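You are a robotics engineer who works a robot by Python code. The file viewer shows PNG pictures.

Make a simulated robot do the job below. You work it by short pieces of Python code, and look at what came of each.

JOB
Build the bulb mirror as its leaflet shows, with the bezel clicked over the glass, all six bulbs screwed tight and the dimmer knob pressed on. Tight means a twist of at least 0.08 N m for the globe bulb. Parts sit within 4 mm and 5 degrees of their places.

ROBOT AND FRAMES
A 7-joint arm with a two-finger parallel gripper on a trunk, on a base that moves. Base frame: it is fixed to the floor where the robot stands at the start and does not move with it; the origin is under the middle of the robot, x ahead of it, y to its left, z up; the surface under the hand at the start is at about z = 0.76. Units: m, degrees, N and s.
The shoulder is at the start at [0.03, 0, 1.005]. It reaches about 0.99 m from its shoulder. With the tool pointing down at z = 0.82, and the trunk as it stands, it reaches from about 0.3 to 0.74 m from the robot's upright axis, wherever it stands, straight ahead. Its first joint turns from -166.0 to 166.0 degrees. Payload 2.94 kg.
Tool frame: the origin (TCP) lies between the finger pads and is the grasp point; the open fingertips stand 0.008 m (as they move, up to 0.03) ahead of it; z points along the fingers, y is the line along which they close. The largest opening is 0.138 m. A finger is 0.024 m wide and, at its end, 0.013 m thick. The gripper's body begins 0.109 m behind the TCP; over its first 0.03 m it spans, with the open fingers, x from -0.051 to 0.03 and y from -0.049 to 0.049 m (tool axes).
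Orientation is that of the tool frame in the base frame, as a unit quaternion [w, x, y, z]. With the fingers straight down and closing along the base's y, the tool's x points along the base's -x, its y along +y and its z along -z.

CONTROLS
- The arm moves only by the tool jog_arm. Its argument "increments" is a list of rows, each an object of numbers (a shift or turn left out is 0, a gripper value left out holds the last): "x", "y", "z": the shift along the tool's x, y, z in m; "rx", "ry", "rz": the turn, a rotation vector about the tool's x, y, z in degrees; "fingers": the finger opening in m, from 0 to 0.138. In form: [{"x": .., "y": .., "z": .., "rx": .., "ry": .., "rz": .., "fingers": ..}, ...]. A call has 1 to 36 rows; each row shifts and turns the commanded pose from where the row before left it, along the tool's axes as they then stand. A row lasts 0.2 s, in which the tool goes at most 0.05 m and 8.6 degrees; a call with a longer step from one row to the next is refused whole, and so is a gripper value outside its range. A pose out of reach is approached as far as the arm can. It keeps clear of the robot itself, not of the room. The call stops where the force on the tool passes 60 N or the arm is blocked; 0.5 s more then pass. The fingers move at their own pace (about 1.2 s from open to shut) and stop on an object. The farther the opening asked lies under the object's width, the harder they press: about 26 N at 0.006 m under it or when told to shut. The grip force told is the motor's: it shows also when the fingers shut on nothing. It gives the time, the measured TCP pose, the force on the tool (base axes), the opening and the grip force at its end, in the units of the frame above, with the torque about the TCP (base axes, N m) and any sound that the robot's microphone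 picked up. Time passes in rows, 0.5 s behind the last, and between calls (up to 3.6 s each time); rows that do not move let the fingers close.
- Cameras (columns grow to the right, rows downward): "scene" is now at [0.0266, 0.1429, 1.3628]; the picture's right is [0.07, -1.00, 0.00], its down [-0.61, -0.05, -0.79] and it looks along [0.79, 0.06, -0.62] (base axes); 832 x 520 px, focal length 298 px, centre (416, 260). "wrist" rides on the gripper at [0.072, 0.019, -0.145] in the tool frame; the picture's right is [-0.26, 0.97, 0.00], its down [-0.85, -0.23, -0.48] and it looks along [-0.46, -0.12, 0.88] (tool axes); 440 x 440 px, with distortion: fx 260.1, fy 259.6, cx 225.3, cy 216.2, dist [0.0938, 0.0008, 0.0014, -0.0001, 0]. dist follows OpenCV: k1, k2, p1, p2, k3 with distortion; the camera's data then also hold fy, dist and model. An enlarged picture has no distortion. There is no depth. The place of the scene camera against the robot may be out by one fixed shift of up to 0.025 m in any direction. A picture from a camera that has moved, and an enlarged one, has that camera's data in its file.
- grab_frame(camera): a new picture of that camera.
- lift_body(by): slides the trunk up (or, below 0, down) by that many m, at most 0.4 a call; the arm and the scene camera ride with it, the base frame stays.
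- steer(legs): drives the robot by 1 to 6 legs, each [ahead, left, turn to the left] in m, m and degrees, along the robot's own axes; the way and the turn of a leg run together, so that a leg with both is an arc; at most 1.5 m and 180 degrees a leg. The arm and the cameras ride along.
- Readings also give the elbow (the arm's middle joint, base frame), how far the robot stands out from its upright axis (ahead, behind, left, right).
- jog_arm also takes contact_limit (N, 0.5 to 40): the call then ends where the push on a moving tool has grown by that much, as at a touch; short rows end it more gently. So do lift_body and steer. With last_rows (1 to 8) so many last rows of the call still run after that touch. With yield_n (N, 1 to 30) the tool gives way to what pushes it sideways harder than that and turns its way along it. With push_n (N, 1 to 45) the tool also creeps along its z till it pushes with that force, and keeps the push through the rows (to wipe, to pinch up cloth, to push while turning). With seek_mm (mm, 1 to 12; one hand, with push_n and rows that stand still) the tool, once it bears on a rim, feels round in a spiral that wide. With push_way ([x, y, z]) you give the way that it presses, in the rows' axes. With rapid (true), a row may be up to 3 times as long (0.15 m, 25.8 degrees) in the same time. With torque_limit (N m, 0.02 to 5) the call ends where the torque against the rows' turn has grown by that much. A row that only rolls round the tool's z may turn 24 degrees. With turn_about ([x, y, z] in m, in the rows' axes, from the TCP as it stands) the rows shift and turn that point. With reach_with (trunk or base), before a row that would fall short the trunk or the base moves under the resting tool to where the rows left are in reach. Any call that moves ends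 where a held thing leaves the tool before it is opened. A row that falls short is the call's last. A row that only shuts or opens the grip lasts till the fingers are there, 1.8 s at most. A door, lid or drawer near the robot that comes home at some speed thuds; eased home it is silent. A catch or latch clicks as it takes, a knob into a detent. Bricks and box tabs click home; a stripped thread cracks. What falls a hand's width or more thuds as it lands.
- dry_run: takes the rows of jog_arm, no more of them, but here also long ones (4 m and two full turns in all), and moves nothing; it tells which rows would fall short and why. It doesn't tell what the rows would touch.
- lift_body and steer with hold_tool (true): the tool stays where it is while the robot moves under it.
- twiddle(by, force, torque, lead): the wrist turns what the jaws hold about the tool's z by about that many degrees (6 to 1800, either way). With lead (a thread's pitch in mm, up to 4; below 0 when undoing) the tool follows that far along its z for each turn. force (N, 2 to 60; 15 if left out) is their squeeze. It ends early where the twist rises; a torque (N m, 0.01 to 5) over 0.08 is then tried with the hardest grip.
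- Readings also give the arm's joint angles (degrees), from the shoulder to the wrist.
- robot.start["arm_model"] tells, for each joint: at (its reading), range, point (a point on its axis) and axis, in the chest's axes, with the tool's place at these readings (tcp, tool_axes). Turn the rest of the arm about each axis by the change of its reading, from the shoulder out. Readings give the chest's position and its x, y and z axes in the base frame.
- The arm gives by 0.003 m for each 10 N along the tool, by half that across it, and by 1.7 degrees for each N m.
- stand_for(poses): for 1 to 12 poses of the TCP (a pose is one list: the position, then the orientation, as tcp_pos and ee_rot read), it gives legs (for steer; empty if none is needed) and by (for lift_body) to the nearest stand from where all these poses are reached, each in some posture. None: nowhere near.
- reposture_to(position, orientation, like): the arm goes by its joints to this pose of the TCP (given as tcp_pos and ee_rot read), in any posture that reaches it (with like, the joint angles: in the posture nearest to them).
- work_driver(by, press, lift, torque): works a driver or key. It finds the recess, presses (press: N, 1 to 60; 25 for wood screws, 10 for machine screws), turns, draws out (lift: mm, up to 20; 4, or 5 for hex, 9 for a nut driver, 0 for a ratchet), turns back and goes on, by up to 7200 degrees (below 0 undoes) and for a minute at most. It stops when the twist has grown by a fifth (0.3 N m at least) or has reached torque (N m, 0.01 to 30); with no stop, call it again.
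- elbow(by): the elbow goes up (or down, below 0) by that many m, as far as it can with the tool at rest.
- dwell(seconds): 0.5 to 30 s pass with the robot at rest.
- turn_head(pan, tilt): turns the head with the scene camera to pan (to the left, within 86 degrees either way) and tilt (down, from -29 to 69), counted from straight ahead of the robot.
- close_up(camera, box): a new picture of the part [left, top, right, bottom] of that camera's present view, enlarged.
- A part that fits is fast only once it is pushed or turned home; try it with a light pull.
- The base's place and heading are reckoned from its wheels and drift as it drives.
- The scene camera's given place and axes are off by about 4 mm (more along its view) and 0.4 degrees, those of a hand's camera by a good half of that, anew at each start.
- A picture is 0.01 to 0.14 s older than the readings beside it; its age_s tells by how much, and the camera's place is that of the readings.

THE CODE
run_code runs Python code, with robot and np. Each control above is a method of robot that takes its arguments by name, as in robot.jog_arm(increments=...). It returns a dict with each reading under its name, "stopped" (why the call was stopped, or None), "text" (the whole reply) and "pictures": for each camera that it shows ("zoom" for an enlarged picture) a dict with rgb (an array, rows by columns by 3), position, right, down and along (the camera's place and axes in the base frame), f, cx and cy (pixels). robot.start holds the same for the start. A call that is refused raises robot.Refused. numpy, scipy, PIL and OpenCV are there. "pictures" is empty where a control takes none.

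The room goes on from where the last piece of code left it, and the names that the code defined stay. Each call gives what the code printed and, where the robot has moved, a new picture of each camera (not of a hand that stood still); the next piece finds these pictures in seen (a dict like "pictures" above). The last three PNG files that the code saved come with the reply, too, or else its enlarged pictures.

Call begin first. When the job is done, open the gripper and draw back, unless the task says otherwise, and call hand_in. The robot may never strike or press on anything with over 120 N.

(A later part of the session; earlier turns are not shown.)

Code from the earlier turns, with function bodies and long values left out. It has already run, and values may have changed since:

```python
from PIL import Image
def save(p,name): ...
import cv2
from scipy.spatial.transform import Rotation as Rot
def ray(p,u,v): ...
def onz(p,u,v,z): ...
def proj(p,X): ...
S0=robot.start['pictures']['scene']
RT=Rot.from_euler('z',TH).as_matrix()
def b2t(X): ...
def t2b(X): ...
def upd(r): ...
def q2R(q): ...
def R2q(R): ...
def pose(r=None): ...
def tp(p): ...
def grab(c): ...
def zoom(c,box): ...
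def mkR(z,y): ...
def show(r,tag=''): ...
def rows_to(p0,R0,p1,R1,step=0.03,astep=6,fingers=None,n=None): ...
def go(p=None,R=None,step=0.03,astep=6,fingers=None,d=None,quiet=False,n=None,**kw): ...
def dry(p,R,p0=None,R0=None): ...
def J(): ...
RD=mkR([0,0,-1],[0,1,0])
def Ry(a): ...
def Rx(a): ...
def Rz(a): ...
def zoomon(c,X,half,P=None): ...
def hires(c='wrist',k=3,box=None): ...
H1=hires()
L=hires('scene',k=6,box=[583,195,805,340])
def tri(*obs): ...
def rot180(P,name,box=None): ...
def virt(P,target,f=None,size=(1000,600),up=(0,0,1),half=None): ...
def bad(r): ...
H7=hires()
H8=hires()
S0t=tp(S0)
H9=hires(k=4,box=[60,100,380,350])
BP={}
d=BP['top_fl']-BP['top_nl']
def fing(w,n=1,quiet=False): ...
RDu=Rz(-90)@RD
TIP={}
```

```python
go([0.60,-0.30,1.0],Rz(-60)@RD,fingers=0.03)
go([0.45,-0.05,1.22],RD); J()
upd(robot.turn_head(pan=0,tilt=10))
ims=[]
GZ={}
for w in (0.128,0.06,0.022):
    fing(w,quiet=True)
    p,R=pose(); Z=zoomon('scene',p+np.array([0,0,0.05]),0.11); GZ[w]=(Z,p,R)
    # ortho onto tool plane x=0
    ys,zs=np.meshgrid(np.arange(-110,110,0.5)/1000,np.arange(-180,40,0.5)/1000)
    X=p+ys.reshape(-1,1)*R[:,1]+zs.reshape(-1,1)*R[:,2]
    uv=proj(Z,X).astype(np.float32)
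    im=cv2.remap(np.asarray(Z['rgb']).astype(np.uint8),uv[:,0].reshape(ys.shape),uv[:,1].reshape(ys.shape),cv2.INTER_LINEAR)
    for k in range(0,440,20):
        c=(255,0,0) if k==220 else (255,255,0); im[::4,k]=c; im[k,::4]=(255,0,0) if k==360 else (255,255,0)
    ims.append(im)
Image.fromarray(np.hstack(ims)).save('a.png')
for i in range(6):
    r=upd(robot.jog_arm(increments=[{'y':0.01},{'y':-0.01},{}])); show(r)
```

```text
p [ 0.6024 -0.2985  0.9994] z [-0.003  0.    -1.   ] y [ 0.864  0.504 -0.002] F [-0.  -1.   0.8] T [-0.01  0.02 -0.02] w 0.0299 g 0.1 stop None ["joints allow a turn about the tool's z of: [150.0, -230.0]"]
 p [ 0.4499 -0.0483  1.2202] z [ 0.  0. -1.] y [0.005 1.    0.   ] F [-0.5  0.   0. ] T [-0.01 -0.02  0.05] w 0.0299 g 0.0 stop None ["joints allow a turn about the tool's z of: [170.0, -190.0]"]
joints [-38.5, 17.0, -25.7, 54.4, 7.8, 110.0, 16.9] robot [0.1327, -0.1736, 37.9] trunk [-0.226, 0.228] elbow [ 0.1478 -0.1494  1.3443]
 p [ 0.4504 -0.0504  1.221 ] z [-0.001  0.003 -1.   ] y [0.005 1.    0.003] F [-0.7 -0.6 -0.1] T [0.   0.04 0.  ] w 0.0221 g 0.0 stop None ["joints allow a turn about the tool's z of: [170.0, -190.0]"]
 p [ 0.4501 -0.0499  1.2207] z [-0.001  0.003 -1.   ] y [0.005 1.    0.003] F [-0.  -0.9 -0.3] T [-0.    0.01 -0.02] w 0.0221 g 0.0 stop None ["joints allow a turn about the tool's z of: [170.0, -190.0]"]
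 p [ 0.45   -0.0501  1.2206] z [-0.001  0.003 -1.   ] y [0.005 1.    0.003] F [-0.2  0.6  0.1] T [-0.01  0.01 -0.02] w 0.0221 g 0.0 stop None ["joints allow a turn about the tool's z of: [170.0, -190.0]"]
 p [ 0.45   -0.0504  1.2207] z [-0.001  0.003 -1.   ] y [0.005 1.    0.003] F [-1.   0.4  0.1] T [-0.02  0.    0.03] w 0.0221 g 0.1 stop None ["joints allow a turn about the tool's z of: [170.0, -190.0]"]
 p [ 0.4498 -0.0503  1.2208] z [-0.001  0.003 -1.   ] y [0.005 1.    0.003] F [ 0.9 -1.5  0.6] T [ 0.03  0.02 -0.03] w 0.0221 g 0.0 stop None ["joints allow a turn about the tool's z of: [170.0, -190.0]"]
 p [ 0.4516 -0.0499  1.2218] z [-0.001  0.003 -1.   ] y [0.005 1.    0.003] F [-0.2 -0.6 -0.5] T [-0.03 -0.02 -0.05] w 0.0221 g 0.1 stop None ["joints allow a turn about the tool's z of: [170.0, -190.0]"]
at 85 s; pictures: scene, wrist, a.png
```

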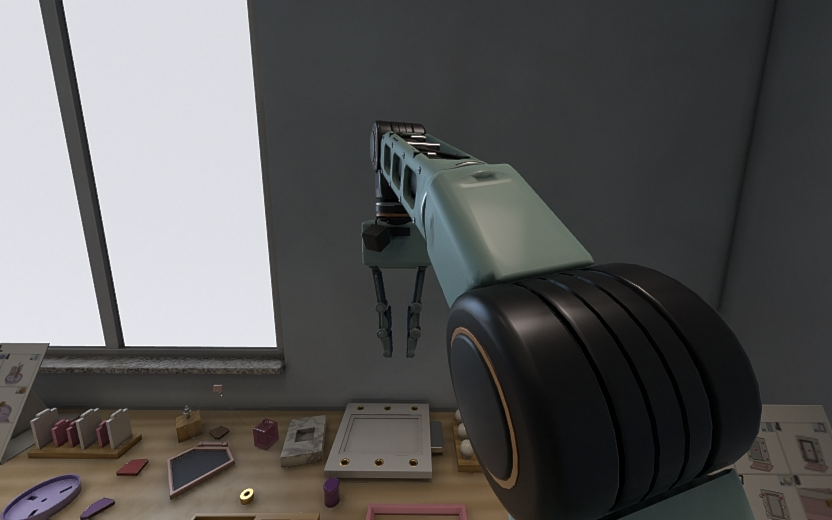

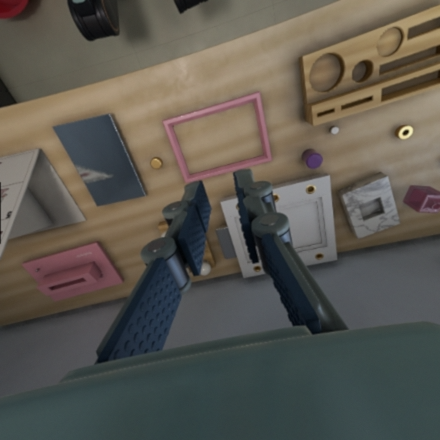

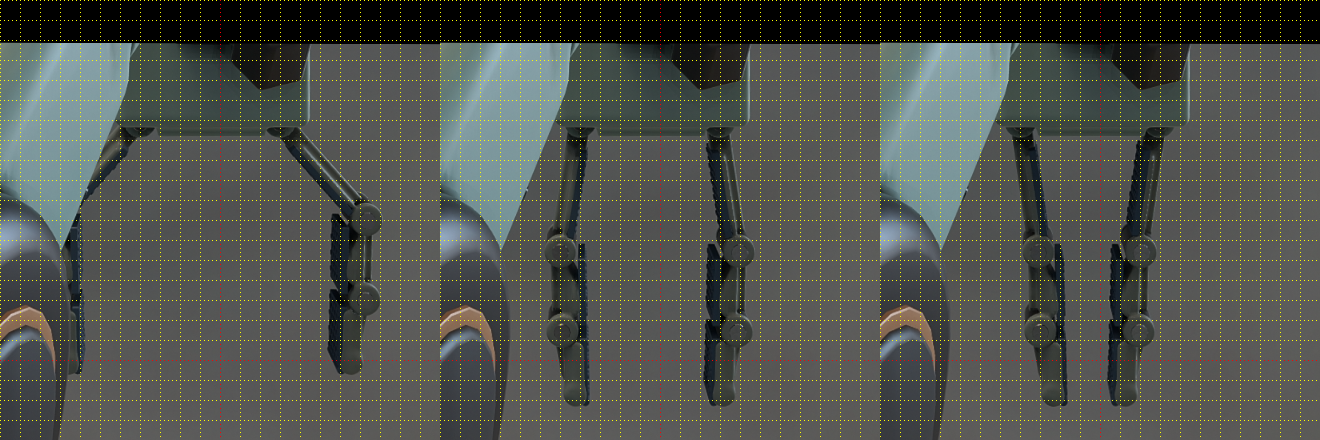

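```python
upd(robot.turn_head(pan=0,tilt=45))
go([0.45,-0.10,0.87],Rz(15)@RD,fingers=0.138)
K=np.array([0.5112,-0.2349,0.773])
P=grab('wrist'); uv=proj(P,[0.5777,-0.185,0.77])[0]; box=[uv[0]-36,uv[1]-36,uv[0]+36,uv[1]+36]
res=[]
for i in range(8):
    r=upd(robot.jog_arm(increments=[{'y':0.01*(-1)**i,'x':0.01*(-1)**(i//2)},{'y':-0.01*(-1)**i,'x':-0.01*(-1)**(i//2)},{}]))
    Z=zoom('wrist',box); g=cv2.cvtColor(np.asarray(Z['rgb']).astype(np.uint8),cv2.COLOR_RGB2GRAY).astype(np.float32)
    if i==0: g0=g
    sh,_=cv2.phaseCorrelate(g0,g,cv2.createHanningWindow(g.shape[::-1],cv2.CV_32F))
    res.append(np.r_[pose()[0],proj(Z,[0.5777,-0.185,0.77])[0],sh])
res=np.array(res); res[:,3:5]-=res[0,3:5]; print(res,Z['f'])
H10=hires(); save(H10,'a.png')
```

```text
p [ 0.4495 -0.1004  0.8695] z [ 0.002 -0.002 -1.   ] y [-0.261  0.965 -0.003] F [-0.1 -0.4  0. ] T [-0.01 -0.06 -0.04] w 0.1378 g 0.1 stop None ["joints allow a turn about the tool's z of: [220.0, -180.0]"]
[[ 0.4499 -0.1004  0.8694  0.      0.     -0.     -0.    ]
 [ 0.4493 -0.1005  0.8684  0.372   6.0067 -0.1305  4.7448]
 [ 0.448  -0.1018  0.8697 -6.1971  2.8614  2.3093  3.8563]
 [ 0.4488 -0.1007  0.871  -2.0508 -2.9084  2.4492  0.8665]
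 [ 0.4485 -0.1007  0.8712 -2.6415 -1.2416  2.0872  2.7634]
 [ 0.4487 -0.1006  0.8707 -2.9622 -1.2855  1.5901  2.0284]
 [ 0.4494 -0.1007  0.8684 -4.1065  4.558  -3.0994  4.9137]
 [ 0.4497 -0.1008  0.869   0.0394 -0.3838 -0.3108  6.2678]] 1605.7
at 96 s; pictures: scene, wrist, a.png
```

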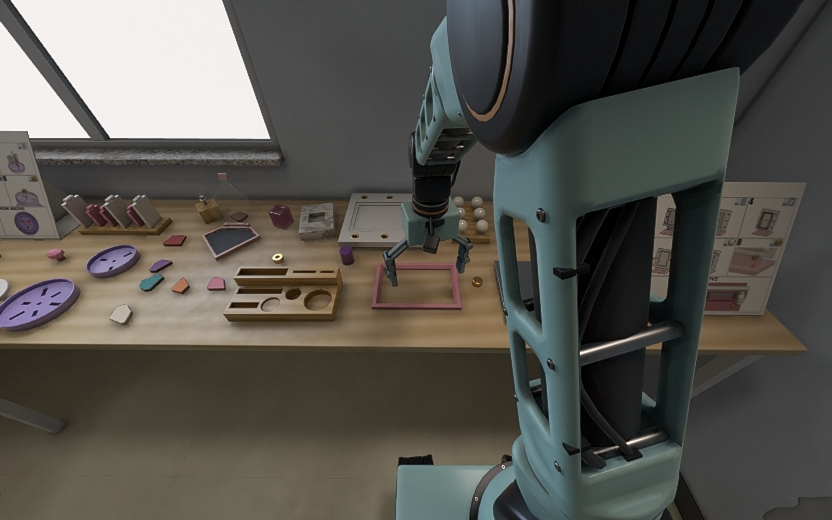

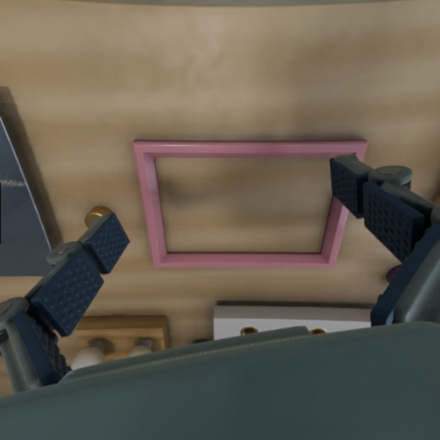

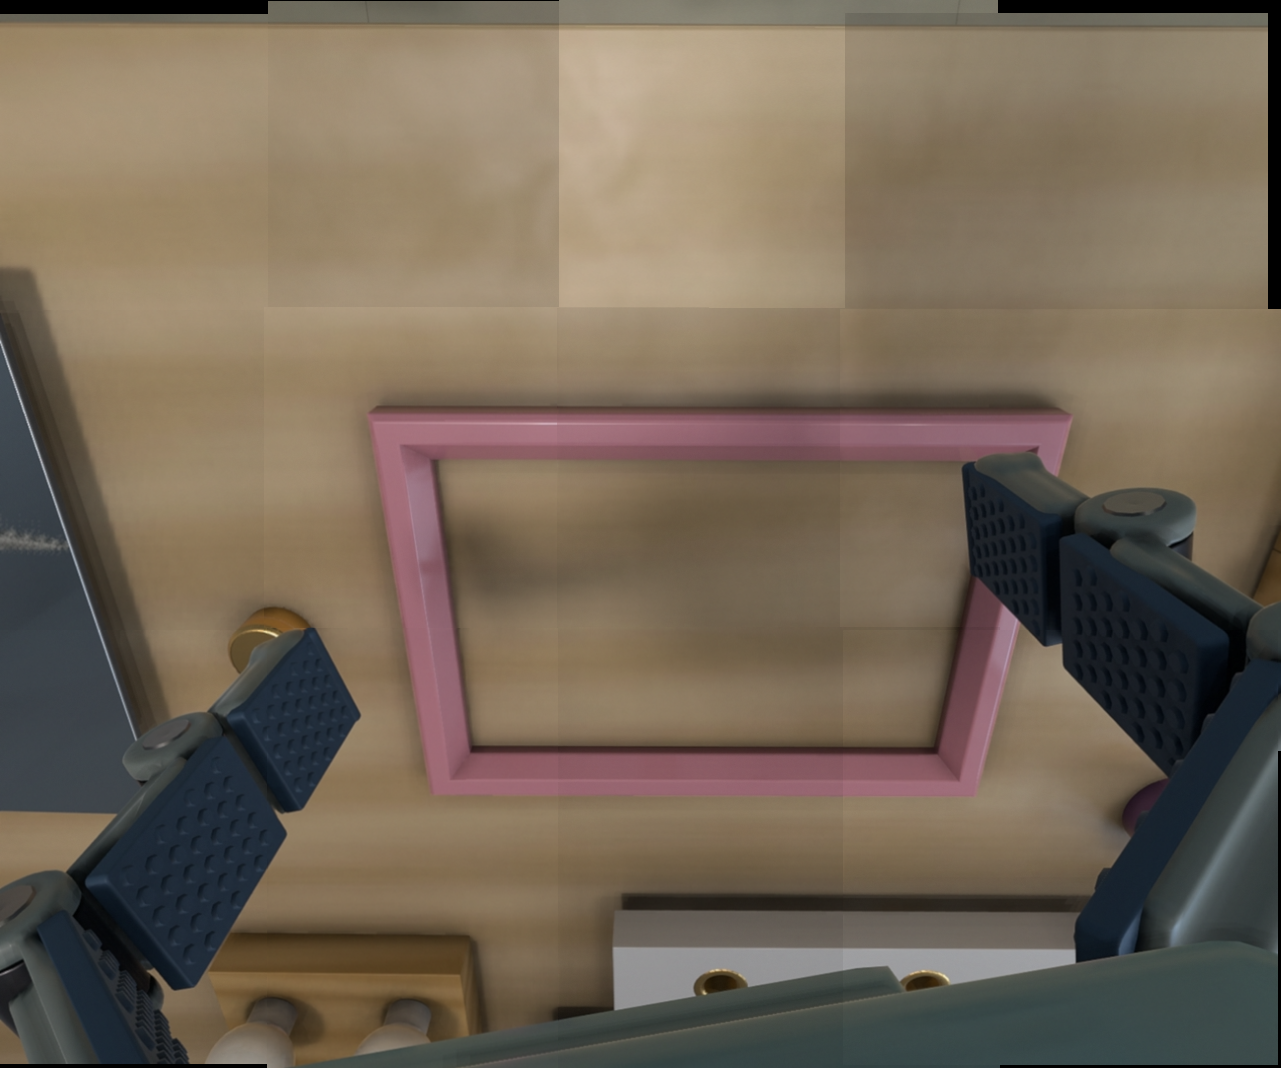

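```python
CMD={}
def sync():
    CMD['p'],CMD['R']=pose(); CMD['n']=1
def blend():
    p,R=pose(); CMD['n']+=1; g=max(0.25,1/CMD['n'])
    e=p-CMD['p']
    if np.linalg.norm(e)>0.006: print('  [pose off by',e,']')
    CMD['p']=CMD['p']+g*e
    CMD['R']=CMD['R']@Rot.from_rotvec(g*Rot.from_matrix(CMD['R'].T@R).as_rotvec()).as_matrix()
def show(r,tag=''):
    p,R=pose(r)
    snd=[l for l in r['text'].split('\n') if not any(l.startswith(k) for k in ('time','tcp_pos','ee_rot','force:','ft_torque','grip_width','grasp_force','joint angles','elbow','trunk travel','robot x','stands out','chest','head pan','joints allow'))]
    snd=[s[:160].replace("; the commanded pose now lies on the row's line, as far along as the tool got",'') for s in snd]
    print(tag,'p',p,'z',R[:,2].round(3),'y',R[:,1].round(3),'F',(np.array(r['force'])@RT).round(1),'T',(np.array(r['ft_torque'])@RT).round(2),'w',r['grip_width'],'g',r['grasp_force'],*snd)
def go(p=None,R=None,step=0.03,astep=6,fingers=None,d=None,quiet=False,n=None,bl=True,tail=0,**kw):
    p0,R0=CMD['p'],CMD['R']
    p1=p0.copy() if p is None else np.array(p,float)
    if d is not None: p1=p1+np.array(d,float)
    R1=R0 if R is None else R
    rows=rows_to(p0,R0,p1,R1,step,astep,fingers,n)+[{}]*tail
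    while rows:
        r=upd(robot.jog_arm(increments=rows[:36],**kw)); rows=rows[36:]
        if bad(r): break
    if bad(r) or 'push_n' in kw or 'yield_n' in kw: sync()
    else:
        CMD['p'],CMD['R']=p1,R1
        if bl: blend()
    if not quiet or (bad(r) and 'contact_limit' not in kw): show(r)
    if bad(r) and not any(k in kw for k in ('contact_limit','torque_limit','push_n')): raise RuntimeError('move fell short')
    return r
def dw(s=1.0,tag='dwell'):
    r=upd(robot.dwell(seconds=s)); show(r,tag); return np.array(r['force'])@RT, np.array(r['ft_torque'])@RT
sync(); CMD['p']=res[:,:3].mean(0); CMD['n']=8
for n,(a,b) in dict(o_nr=((370,415),(836,151)),o_fr=((433,795),(893,552)),i_nr=((438,459),(887,187)),i_fr=((470,746),(918,500)),t_nr=((400,445),(868,171)),t_fr=((452,779),(908,531))).items():
    X,e=tri((H10,a),(H7,b)); print(n,X,round(e*1000,1))
for n,(a,b) in dict(o_fl=((977,796),(707,103)),i_fl=((937,748),(648,63)),t_fl=((959,782),(675,81)),i_fr=((470,746),(162,220)),t_fr=((452,779),(147,250))).items():
    X,e=tri((H10,a),(H1,b)); print(n,X,round(e*1000,1))
for uv in ((370,415),(1072,415),(433,795),(977,796)): print(onz(H10,*uv,0.772))
print(onz(H10,376,406,0.76),onz(H10,1061,408,0.76))
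```

```text
o_nr [ 0.4304 -0.186   0.7727] 0.7
o_fr [ 0.5742 -0.1851  0.775 ] 0.4
i_nr [ 0.4455 -0.1692  0.7658] 1.0
i_fr [ 0.5582 -0.1708  0.7658] 0.0
t_nr [ 0.4386 -0.1774  0.7757] 0.7
t_fr [ 0.5678 -0.1776  0.773 ] 0.6
o_fl [0.5777 0.0262 0.7716] 0.7
i_fl [0.5618 0.0107 0.7622] 0.4
t_fl [0.5693 0.0171 0.7735] 0.8
i_fr [ 0.5607 -0.1712  0.7618] 0.8
t_fr [ 0.5682 -0.1765  0.7725] 1.1
[ 0.4312 -0.186   0.772 ]
[0.4315 0.0254 0.772 ]
[ 0.5771 -0.186   0.772 ]
[0.5777 0.0254 0.772 ]
[ 0.4311 -0.1878  0.76  ] [0.432  0.0277 0.76  ]
at 96 s; pictures: none, as the robot has not moved
```

```python
go([0.504,-0.178,0.83],RD,fingers=0.035,tail=3)
go([0.504,-0.178,0.7965],RD,step=0.01,tail=2)
Z=zoomon('wrist',[0.504,-0.178,0.77],0.035); save(Z,'a.png')
for w in (0.018,0.014,0.010,0.006):
    fing(w)
Z=zoomon('wrist',[0.504,-0.178,0.77],0.035); save(Z,'b.png')
Z=zoomon('scene',[0.504,-0.178,0.78],0.05); save(Z,'c.png')
```

```text
p [ 0.5038 -0.1796  0.8294] z [-0.005  0.004 -1.   ] y [-0.004  1.     0.004] F [-0.1  0.3  0.1] T [ 0.01 -0.04 -0.04] w 0.0347 g 0.1 mean force: [0.45, 0.12, -0.32]
 p [ 0.5041 -0.1792  0.796 ] z [-0.005  0.004 -1.   ] y [-0.004  1.     0.004] F [ 1.  -0.8  0. ] T [ 0.01 -0.02  0.01] w 0.0347 g 0.0 mean force: [-0.17, -0.16, -0.23]
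 p [ 0.5039 -0.1791  0.796 ] z [ 0.003  0.003 -1.   ] y [-0.004  1.     0.003] F [0.3 0.2 0.5] T [-0.01  0.01  0.04] w 0.018 g 0.1 mean force: [0.26, 0.34, 0.15]
 p [ 0.504  -0.1791  0.7961] z [ 0.003  0.003 -1.   ] y [-0.004  1.     0.003] F [-0.1 -0.8  0.3] T [ 0.03 -0.02  0.  ] w 0.0139 g 0.0 mean force: [0.16, 0.0, -0.21]
 p [ 0.504  -0.1791  0.7961] z [ 0.003  0.003 -1.   ] y [-0.004  1.     0.003] F [ 0.2  0.4 -0.2] T [-0.01 -0.01  0.01] w 0.0099 g 0.1 mean force: [-0.09, 0.29, 0.11]
 p [ 0.504  -0.1791  0.7961] z [ 0.003  0.003 -1.   ] y [-0.004  1.     0.003] F [-1.5 -0.8  0.6] T [-0.02  0.01  0.04] w 0.0066 g 0.0 mean force: [-0.1, 0.25, 0.07]
at 103 s; pictures: scene, wrist, a.png, b.png, c.png
```

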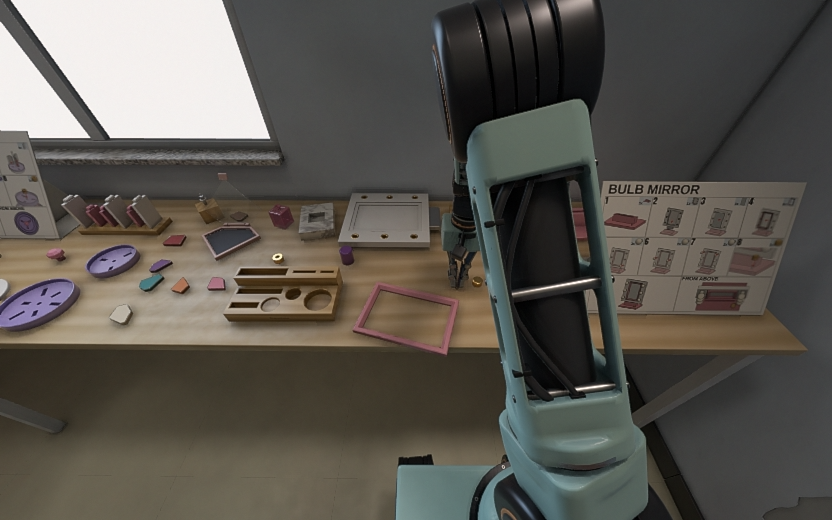

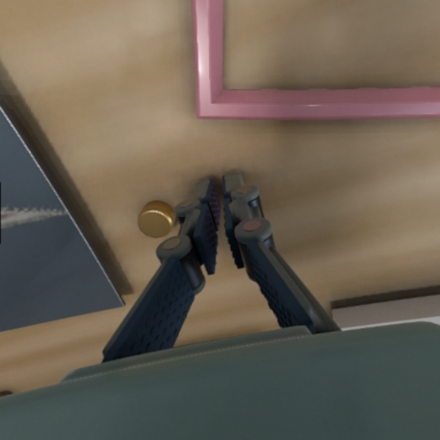

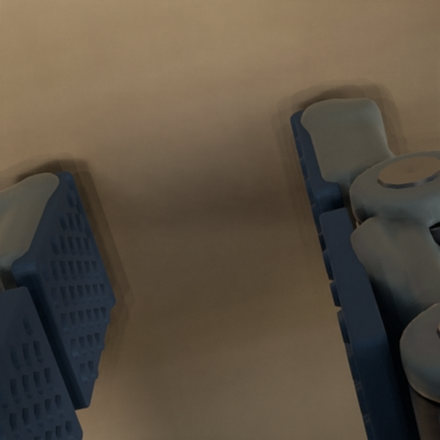

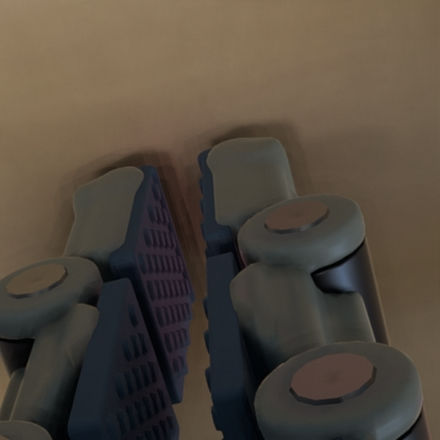

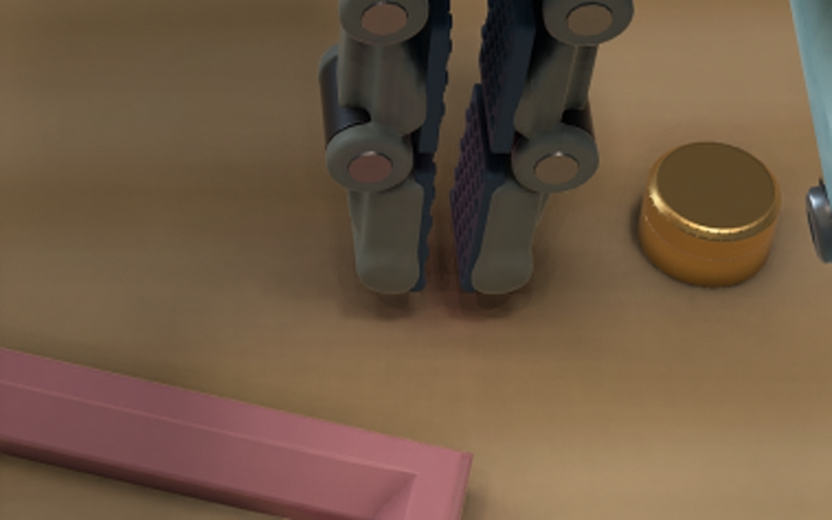

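```python
go(d=[0,0,0.05],step=0.02)
go([0.40,-0.11,0.89],RD,fingers=0.138,tail=4)
H11=hires(); save(H11,'a.png')
```

```text
p [ 0.5049 -0.1775  0.8467] z [ 0.003  0.003 -1.   ] y [-0.004  1.     0.003] F [-0.5 -0.7  0.6] T [-0.03  0.02  0.01] w 0.0066 g 0.1
 p [ 0.3981 -0.1108  0.8903] z [ 0.002 -0.001 -1.   ] y [-0.004  1.    -0.001] F [-0.4  0.   0.1] T [ 0.01  0.02 -0.02] w 0.1379 g 0.0 mean force: [-0.61, -0.29, 0.08]
at 105 s; pictures: scene, wrist, a.png
```

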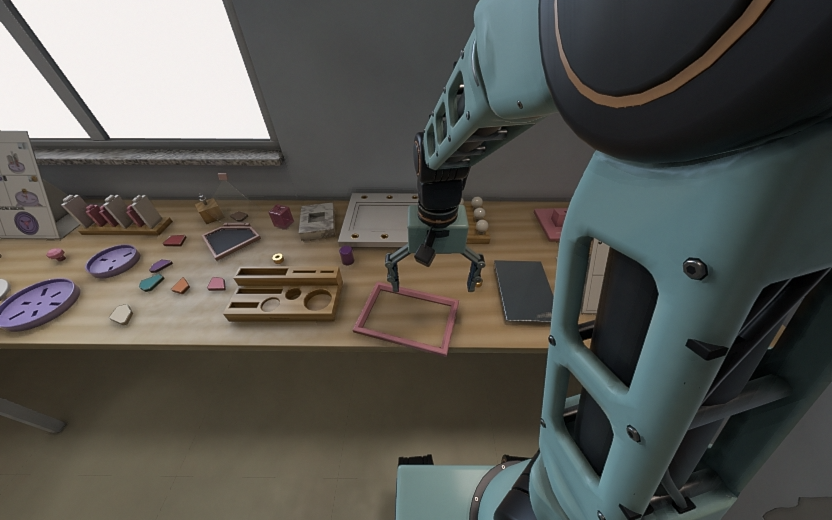

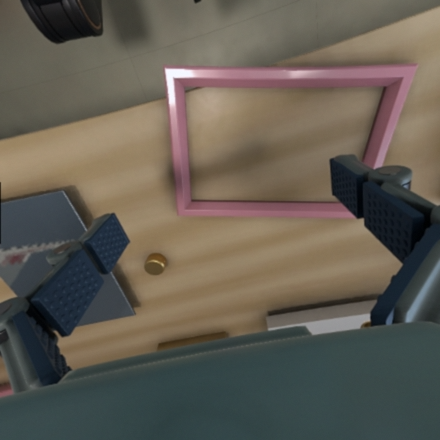

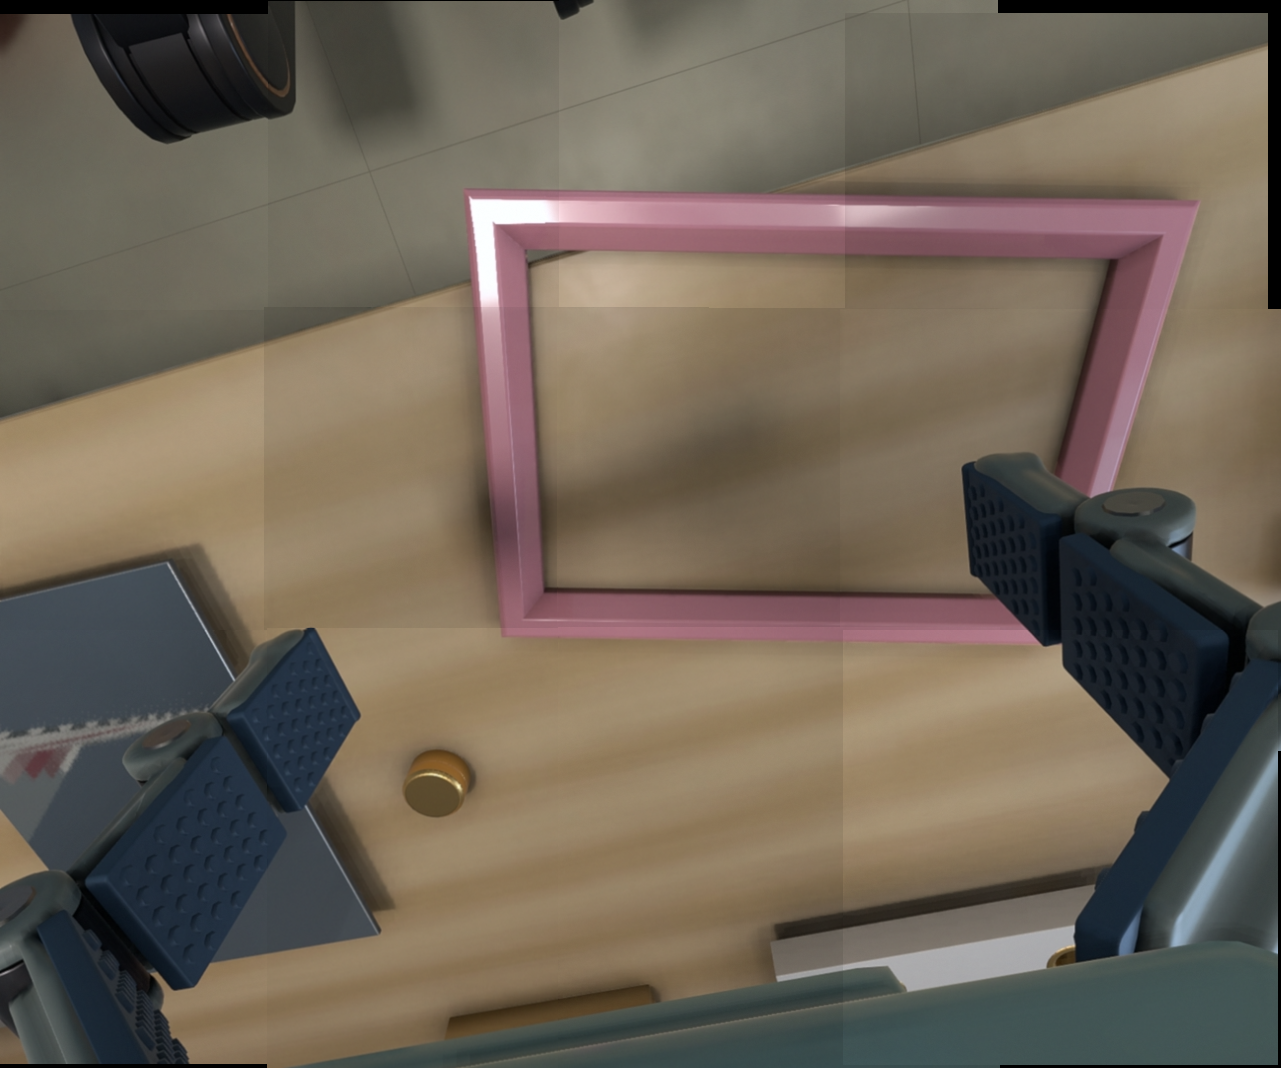

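```python
c=[onz(H11,*uv,0.773) for uv in ((465,189),(1199,201),(503,637))]
print(c, np.linalg.norm(c[1]-c[0]), np.linalg.norm(c[2]-c[0]))
e1=(c[1]-c[0])/np.linalg.norm(c[1]-c[0]); yawb=np.degrees(np.arctan2(-e1[0],e1[1])); print(yawb)
gb=(c[0]+c[2])/2+0.008*e1; print(gb)
Rb=Rz(yawb)@RD
go([gb[0],gb[1],0.84],Rb,fingers=0.04,tail=4)
Z=zoomon('wrist',gb,0.06); save(Z,'a.png'); print(proj(Z,gb))
```

```text
[array([ 0.3103, -0.1428,  0.773 ]), array([0.3676, 0.0591, 0.773 ]), array([ 0.4501, -0.1823,  0.773 ])] 0.209913694953035 0.14535552439620628
-15.854826305373324
[ 0.3824 -0.1549  0.773 ]
 p [ 0.3835 -0.1541  0.8396] z [-0.004  0.002 -1.   ] y [0.271 0.963 0.001] F [-0.7  0.8  0.1] T [0.01 0.01 0.02] w 0.041 g 0.1 mean force: [0.11, 0.23, -0.46]
[[219.975  217.5993]]
at 107 s; pictures: scene, wrist, a.png
```

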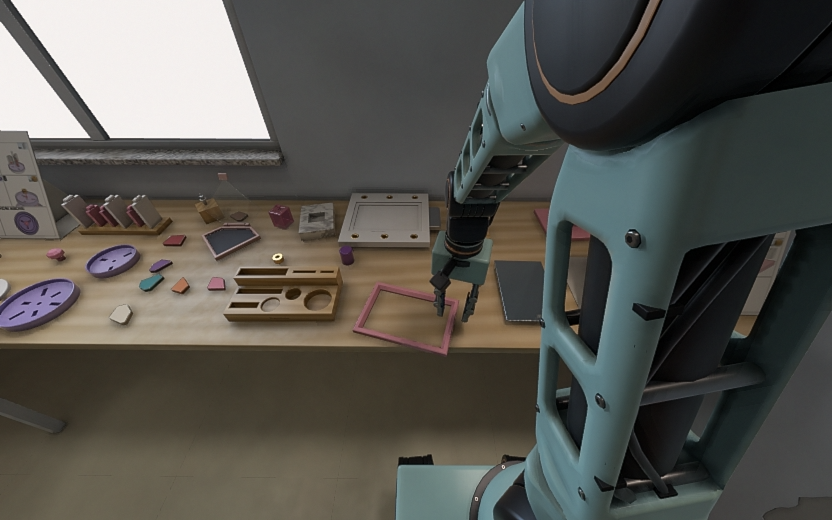

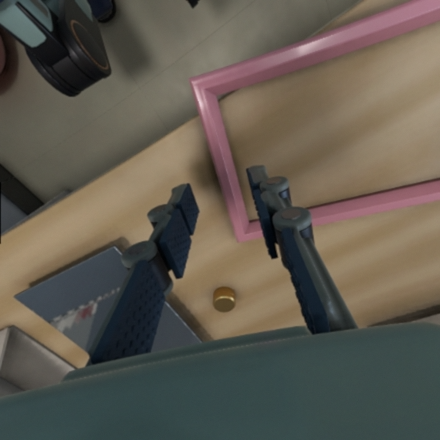

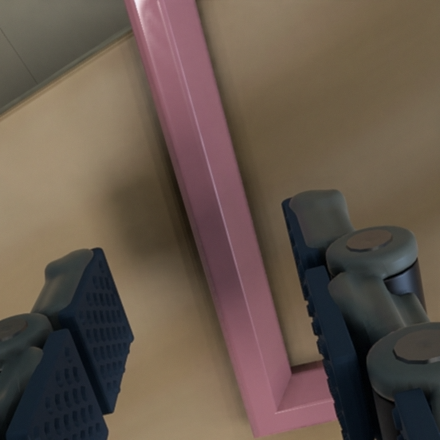

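```python
go([gb[0],gb[1],0.7965],Rb,step=0.01,tail=2)
Z=zoomon('wrist',gb,0.04); save(Z,'a.png')
for w in (0.018,0.014,0.010):
    r=fing(w)
    if r['grasp_force']>8: break
Z=zoomon('wrist',gb,0.04); save(Z,'b.png')
Z=zoomon('scene',gb,0.04); save(Z,'c.png')
```

```text
p [ 0.3821 -0.1553  0.7971] z [-0.003 -0.001 -1.   ] y [ 0.276  0.961 -0.002] F [ 0.1 -0.3  0.2] T [ 0.   -0.03  0.01] w 0.041 g 0.1 mean force: [0.04, 0.28, -0.07]
 p [ 0.3822 -0.1554  0.7971] z [-0.003 -0.001 -1.   ] y [ 0.276  0.961 -0.002] F [ 0.6 -0.5 -0.1] T [-0.02 -0.01 -0.01] w 0.0175 g 0.1 mean force: [-0.19, 0.01, -0.11]
 p [ 0.3822 -0.1554  0.7971] z [-0.003 -0.001 -1.   ] y [ 0.276  0.961 -0.002] F [0.2 0.3 0.2] T [ 0.02 -0.02  0.01] w 0.0136 g 0.1 mean force: [-0.22, -0.07, 0.09]
 p [ 0.3821 -0.1553  0.7971] z [-0.002  0.001 -1.   ] y [0.276 0.961 0.   ] F [-0.1 -0.7  0.6] T [0.03 0.01 0.01] w 0.0123 g 9.8 mean force: [0.04, -0.02, 0.24]
at 111 s; pictures: scene, wrist, a.png, b.png, c.png
```

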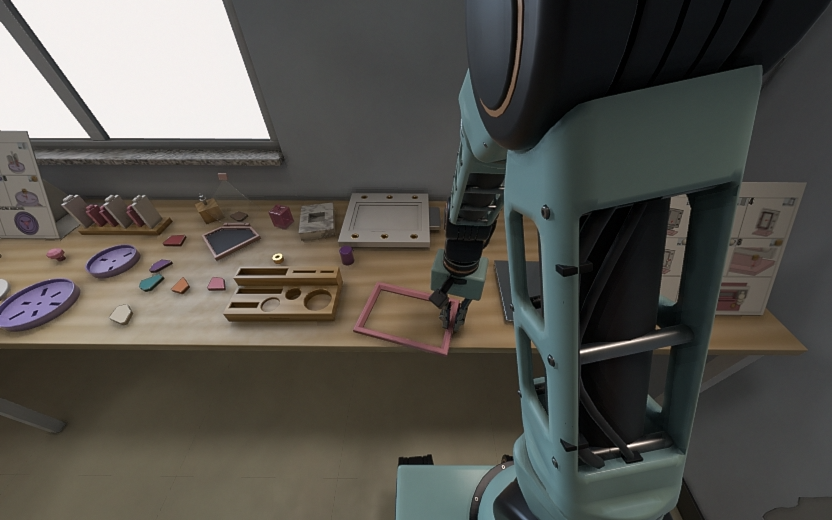

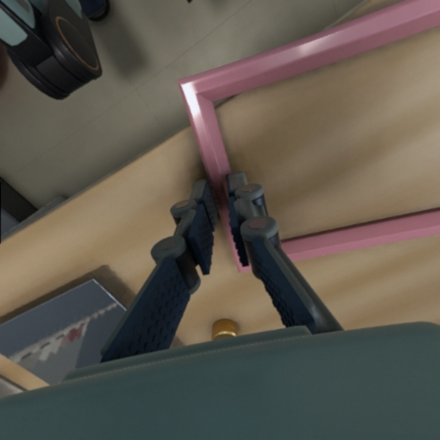

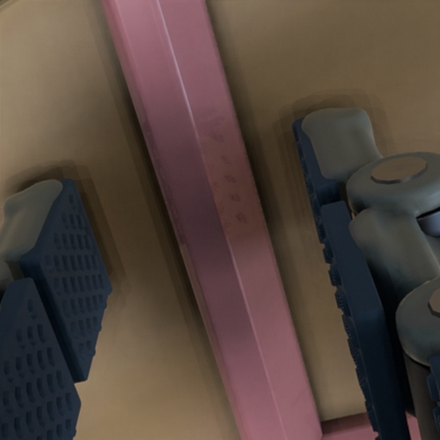

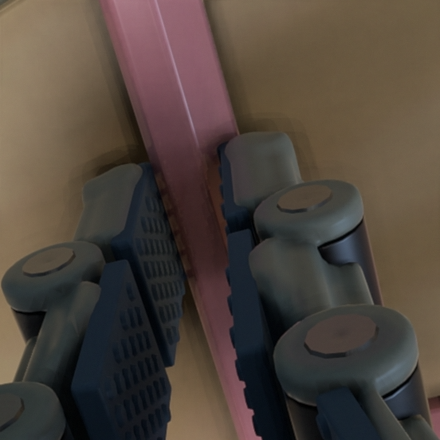

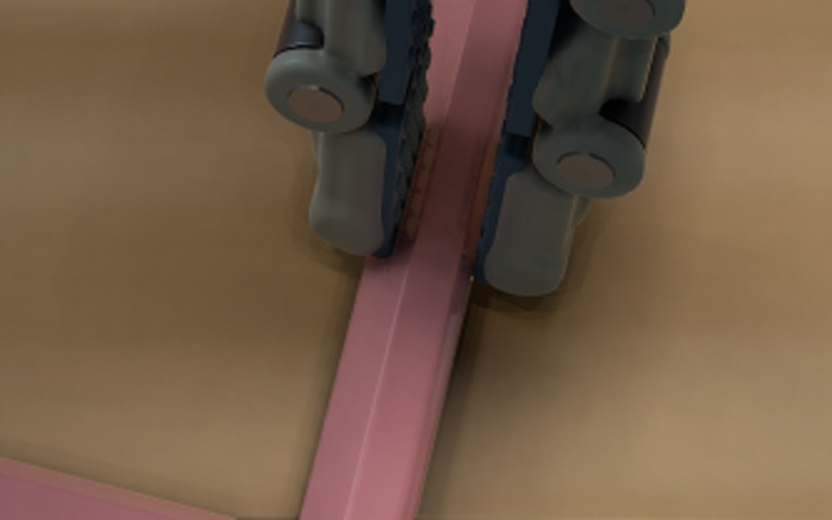

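```python
fing(0.007)
go(d=[0,0,0.012],step=0.003,tail=3)
dw(2)
Z=zoomon('wrist',gb,0.04); save(Z,'b.png')
Z=zoomon('scene',gb+[0.03,0.1,0],0.11); save(Z,'c.png')
```

```text
p [ 0.382  -0.1552  0.7974] z [-0.001 -0.002 -1.   ] y [ 0.276  0.961 -0.002] F [-0.5 -0.3  0.1] T [ 0.14 -0.    0.02] w 0.0121 g 15.8 mean force: [0.1, 0.09, 0.35]
 p [ 0.3818 -0.1556  0.8079] z [-0.002 -0.004 -1.   ] y [ 0.274  0.962 -0.004] F [ 0.2  0.2 -0.4] T [ 0.09 -0.    0.01] w 0.0114 g 14.2 mean force: [0.0, 0.07, -0.27]
dwell p [ 0.3818 -0.1556  0.8078] z [-0.002 -0.004 -1.   ] y [ 0.274  0.962 -0.004] F [0.1 0.2 0.5] T [ 0.06  0.   -0.01] w 0.0114 g 14.0 mean force: [-0.2, 0.23, -0.06]
at 115 s; pictures: scene, wrist, b.png, c.png
```

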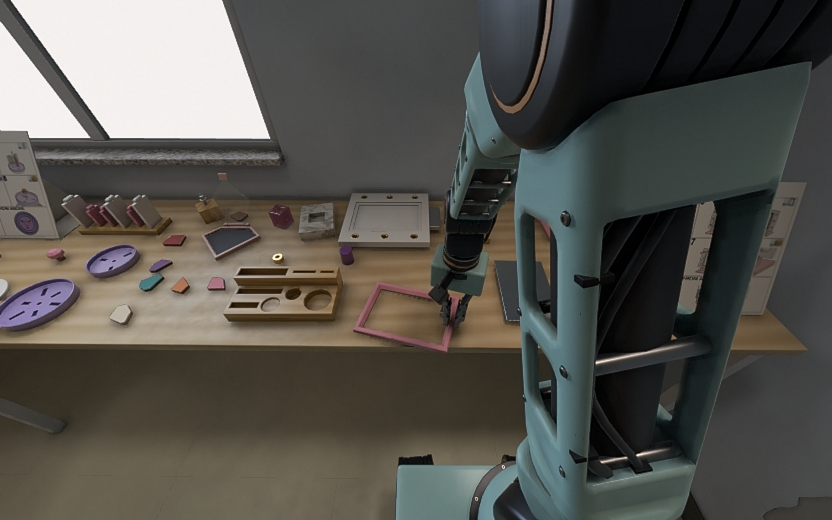

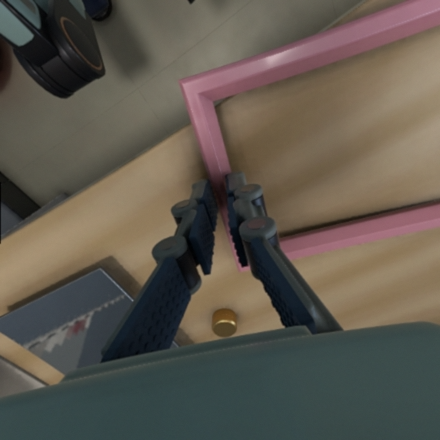

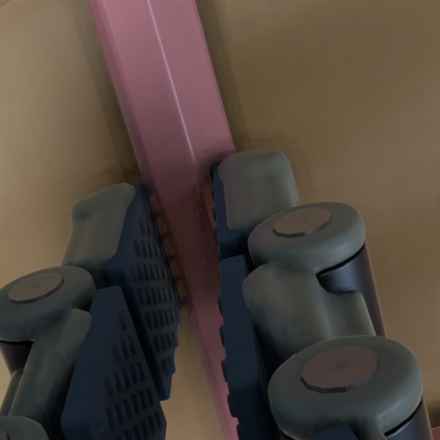

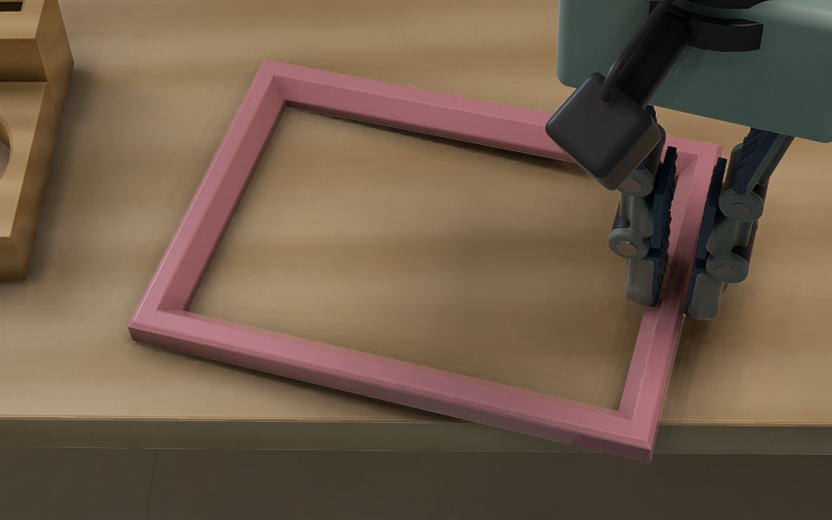

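```python
go(d=[0,0,-0.0115],step=0.003,tail=1)
fing(0.028)
r=go(d=[0,0,-0.012],step=0.001,contact_limit=2.0)
print('touch',pose()[0])
go(d=[0,0,0.0005],tail=1,bl=False)
for w in (0.018,0.013,0.009):
    r=fing(w)
go(d=[0,0,0.012],step=0.003,tail=3)
dw(3)
Z=zoomon('wrist',gb,0.04); save(Z,'b.png')
Z=zoomon('scene',gb+[0.03,0.1,0],0.11); save(Z,'c.png')
```

```text
p [ 0.3831 -0.1563  0.797 ] z [-0.001 -0.002 -1.   ] y [ 0.274  0.962 -0.002] F [-0.   0.3  0.6] T [ 0.09 -0.03  0.  ] w 0.0114 g 14.2
 p [ 0.383  -0.1563  0.797 ] z [-0.001 -0.002 -1.   ] y [ 0.274  0.962 -0.002] F [ 0.1  0.7 -0.3] T [0.01 0.03 0.01] w 0.0281 g 0.1 mean force: [-0.14, -0.12, -0.05]
 p [ 0.3834 -0.1548  0.7896] z [-0.001 -0.002 -1.   ] y [ 0.274  0.962 -0.002] F [ 0.2 -0.8  0.6] T [ 0.01 -0.02  0.06] w 0.0281 g 0.0 stopped in row 10: the force on the tool changed by as much as was asked
touch [ 0.3834 -0.1548  0.7896]
 p [ 0.3834 -0.1548  0.7896] z [-0.001 -0.002 -1.   ] y [ 0.274  0.962 -0.002] F [ 0.9 -0.3  0.4] T [0.06 0.01 0.  ] w 0.0281 g 0.0
 p [ 0.3834 -0.1548  0.7896] z [-0.001 -0.002 -1.   ] y [ 0.274  0.962 -0.002] F [-0.8 -0.8  0.2] T [ 0.02 -0.   -0.02] w 0.0177 g 0.3 mean force: [0.32, 0.07, -0.11]
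 p [ 0.3834 -0.1548  0.7895] z [-0.001 -0.002 -1.   ] y [ 0.274  0.962 -0.002] F [-0.4 -0.8 -0.8] T [-0.02  0.01  0.  ] w 0.0162 g 10.2 mean force: [-0.02, 0.05, -0.09]
 p [ 0.3834 -0.1548  0.7895] z [-0.001 -0.002 -1.   ] y [ 0.274  0.962 -0.002] F [ 0.1  0.3 -0.3] T [0.09 0.03 0.06] w 0.0162 g 26.2 mean force: [0.28, -0.34, 0.11]
 p [ 0.3819 -0.1545  0.8021] z [-0.002 -0.004 -1.   ] y [ 0.274  0.962 -0.004] F [-0.6 -1.7  0. ] T [-0.06  0.01  0.03] w 0.0162 g 25.5 mean force: [-0.03, -0.05, -0.45]
dwell p [ 0.3819 -0.1546  0.802 ] z [-0.002 -0.004 -1.   ] y [ 0.274  0.962 -0.004] F [ 0.   1.  -0.8] T [-0.08 -0.01  0.02] w 0.0162 g 25.6 mean force: [0.04, -0.02, -0.61]
at 127 s; pictures: scene, wrist, b.png, c.png
```

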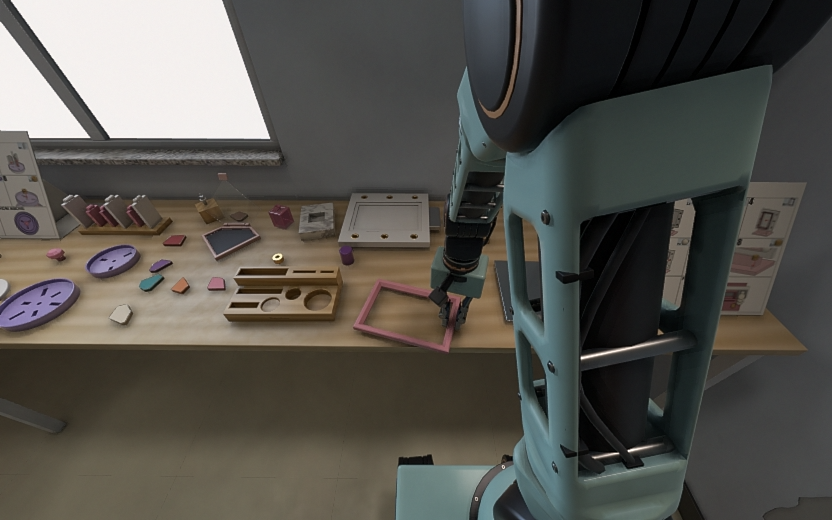

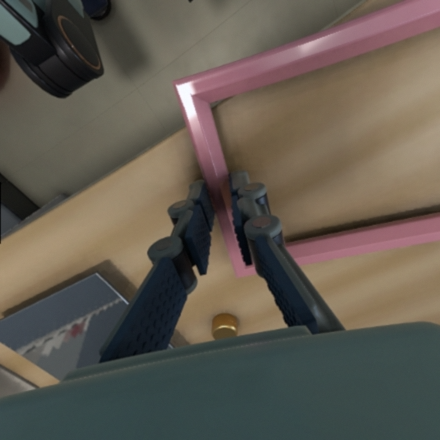

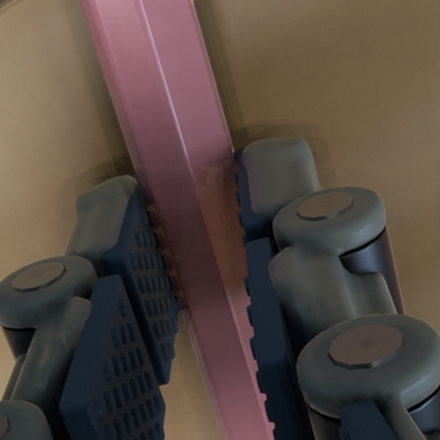

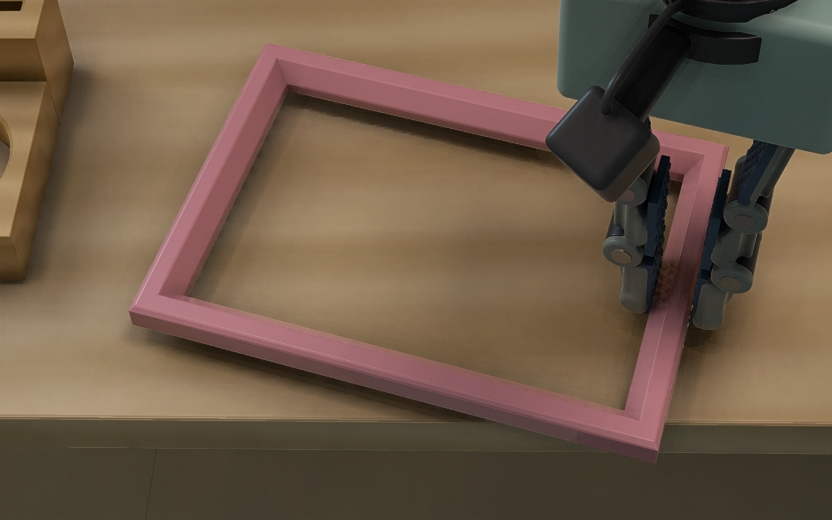

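```python
go([0.42,-0.16,0.81],step=0.015)
go([0.50,-0.16,0.885],step=0.015)
go([0.60,-0.20,0.885],RDu,step=0.015,astep=4)
go([0.635,-0.379,0.885],RDu,step=0.015)
go([0.635,-0.379,0.82],RDu,step=0.015,tail=2)
H12=hires(k=2); save(H12,'a.png')
```

```text
p [ 0.4195 -0.1606  0.8091] z [-0.002 -0.004 -1.   ] y [ 0.274  0.962 -0.004] F [-0.8 -0.4 -0.5] T [-0.09  0.05  0.  ] w 0.0162 g 26.1
 p [ 0.4989 -0.161   0.8834] z [-0.002 -0.004 -1.   ] y [ 0.274  0.962 -0.004] F [-0.2  0.8 -0.6] T [-0.07  0.02  0.01] w 0.0162 g 25.3
 p [ 0.5994 -0.1996  0.8854] z [ 0.004 -0.    -1.   ] y [ 1.    -0.001  0.004] F [-1.1  0.2 -0.6] T [-0.05  0.05  0.02] w 0.0162 g 25.9
 p [ 0.6343 -0.3812  0.8854] z [ 0.004  0.002 -1.   ] y [1.    0.002 0.004] F [-0.5  0.3 -0.5] T [ 0.01  0.08 -0.02] w 0.0162 g 26.3
 p [ 0.6341 -0.3806  0.8187] z [-0.001  0.002 -1.   ] y [ 1.     0.002 -0.001] F [ 0.9 -0.   0. ] T [-0.02  0.03  0.  ] w 0.0162 g 25.5 mean force: [0.23, 0.07, -0.96]
at 139 s; pictures: scene, wrist, a.png
```

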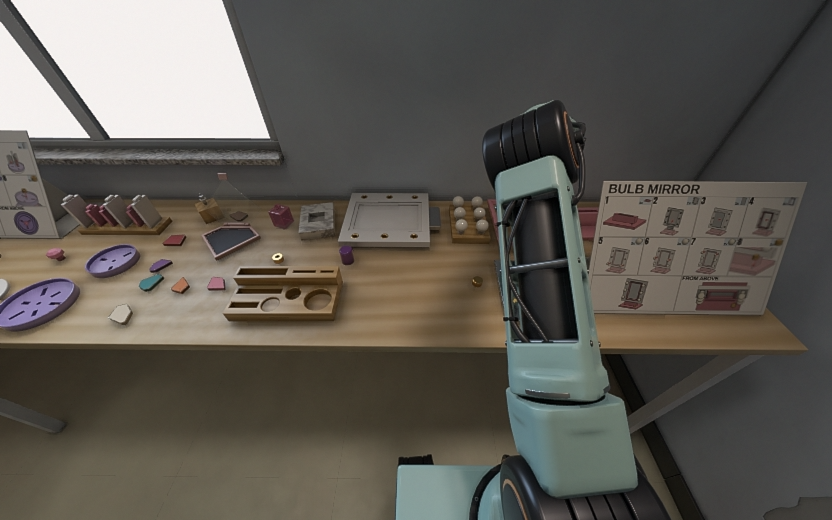

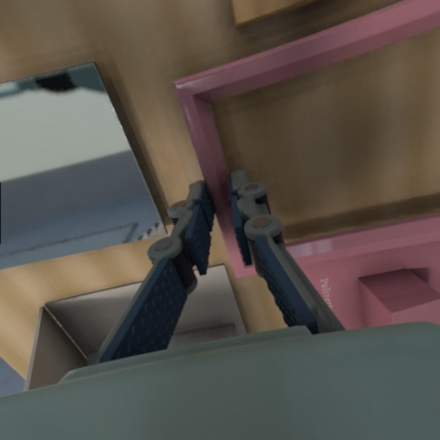

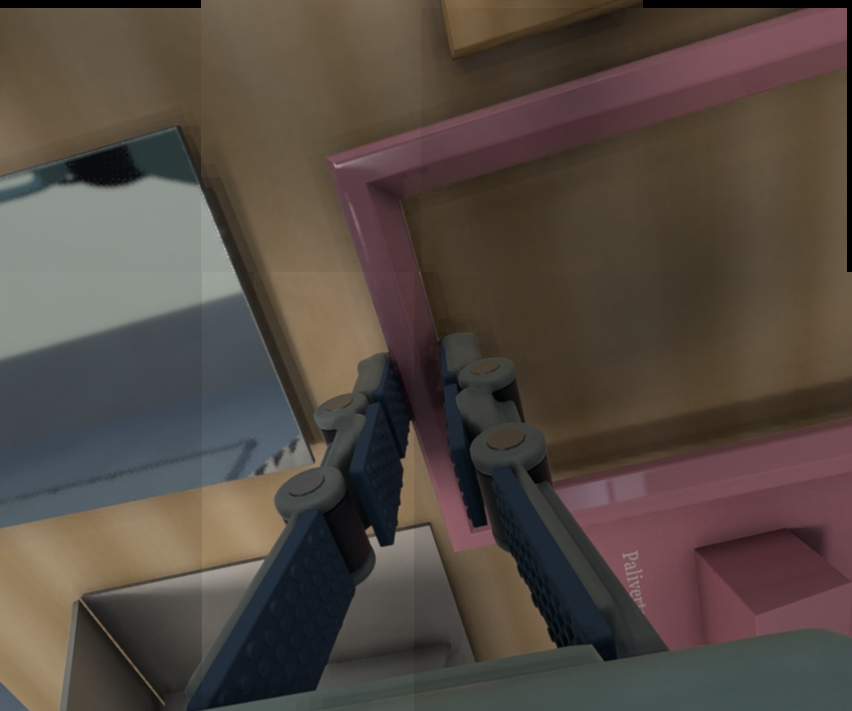

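```python
zt=pose()[0][2]-0.029+0.0125
print(onz(H12,327,158,zt),onz(H12,455,551,zt),onz(H12,810,10,zt),onz(H12,851,470,zt),'tray',onz(H12,452,55,0.782),onz(H12,640,2,0.782))
go([0.635,-0.378,0.798],RDu,step=0.005,tail=1)
r=go(d=[0,0,-0.012],step=0.001,contact_limit=2.0)
Z=zoom('wrist',[150,0,440,290]); save(Z,'a.png')
```

```text
[ 0.627  -0.3052  0.8022] [ 0.6268 -0.4497  0.8022] [ 0.7518 -0.3059  0.8022] [ 0.7747 -0.4502  0.8022] tray [ 0.6667 -0.2897  0.782 ] [ 0.719  -0.2916  0.782 ]
 p [ 0.6355 -0.3793  0.799 ] z [-0.001  0.002 -1.   ] y [ 1.     0.002 -0.001] F [0.8 0.2 0. ] T [ 0.04  0.03 -0.02] w 0.0162 g 25.7
 p [ 0.6333 -0.3783  0.7894] z [ 0.002  0.001 -1.   ] y [1.    0.002 0.002] F [-0.1 -0.1  0.9] T [-0.05  0.03 -0.06] w 0.0162 g 26.0 stopped in row 12: the force on the tool changed by as much as was asked
at 143 s; pictures: scene, wrist, a.png
```

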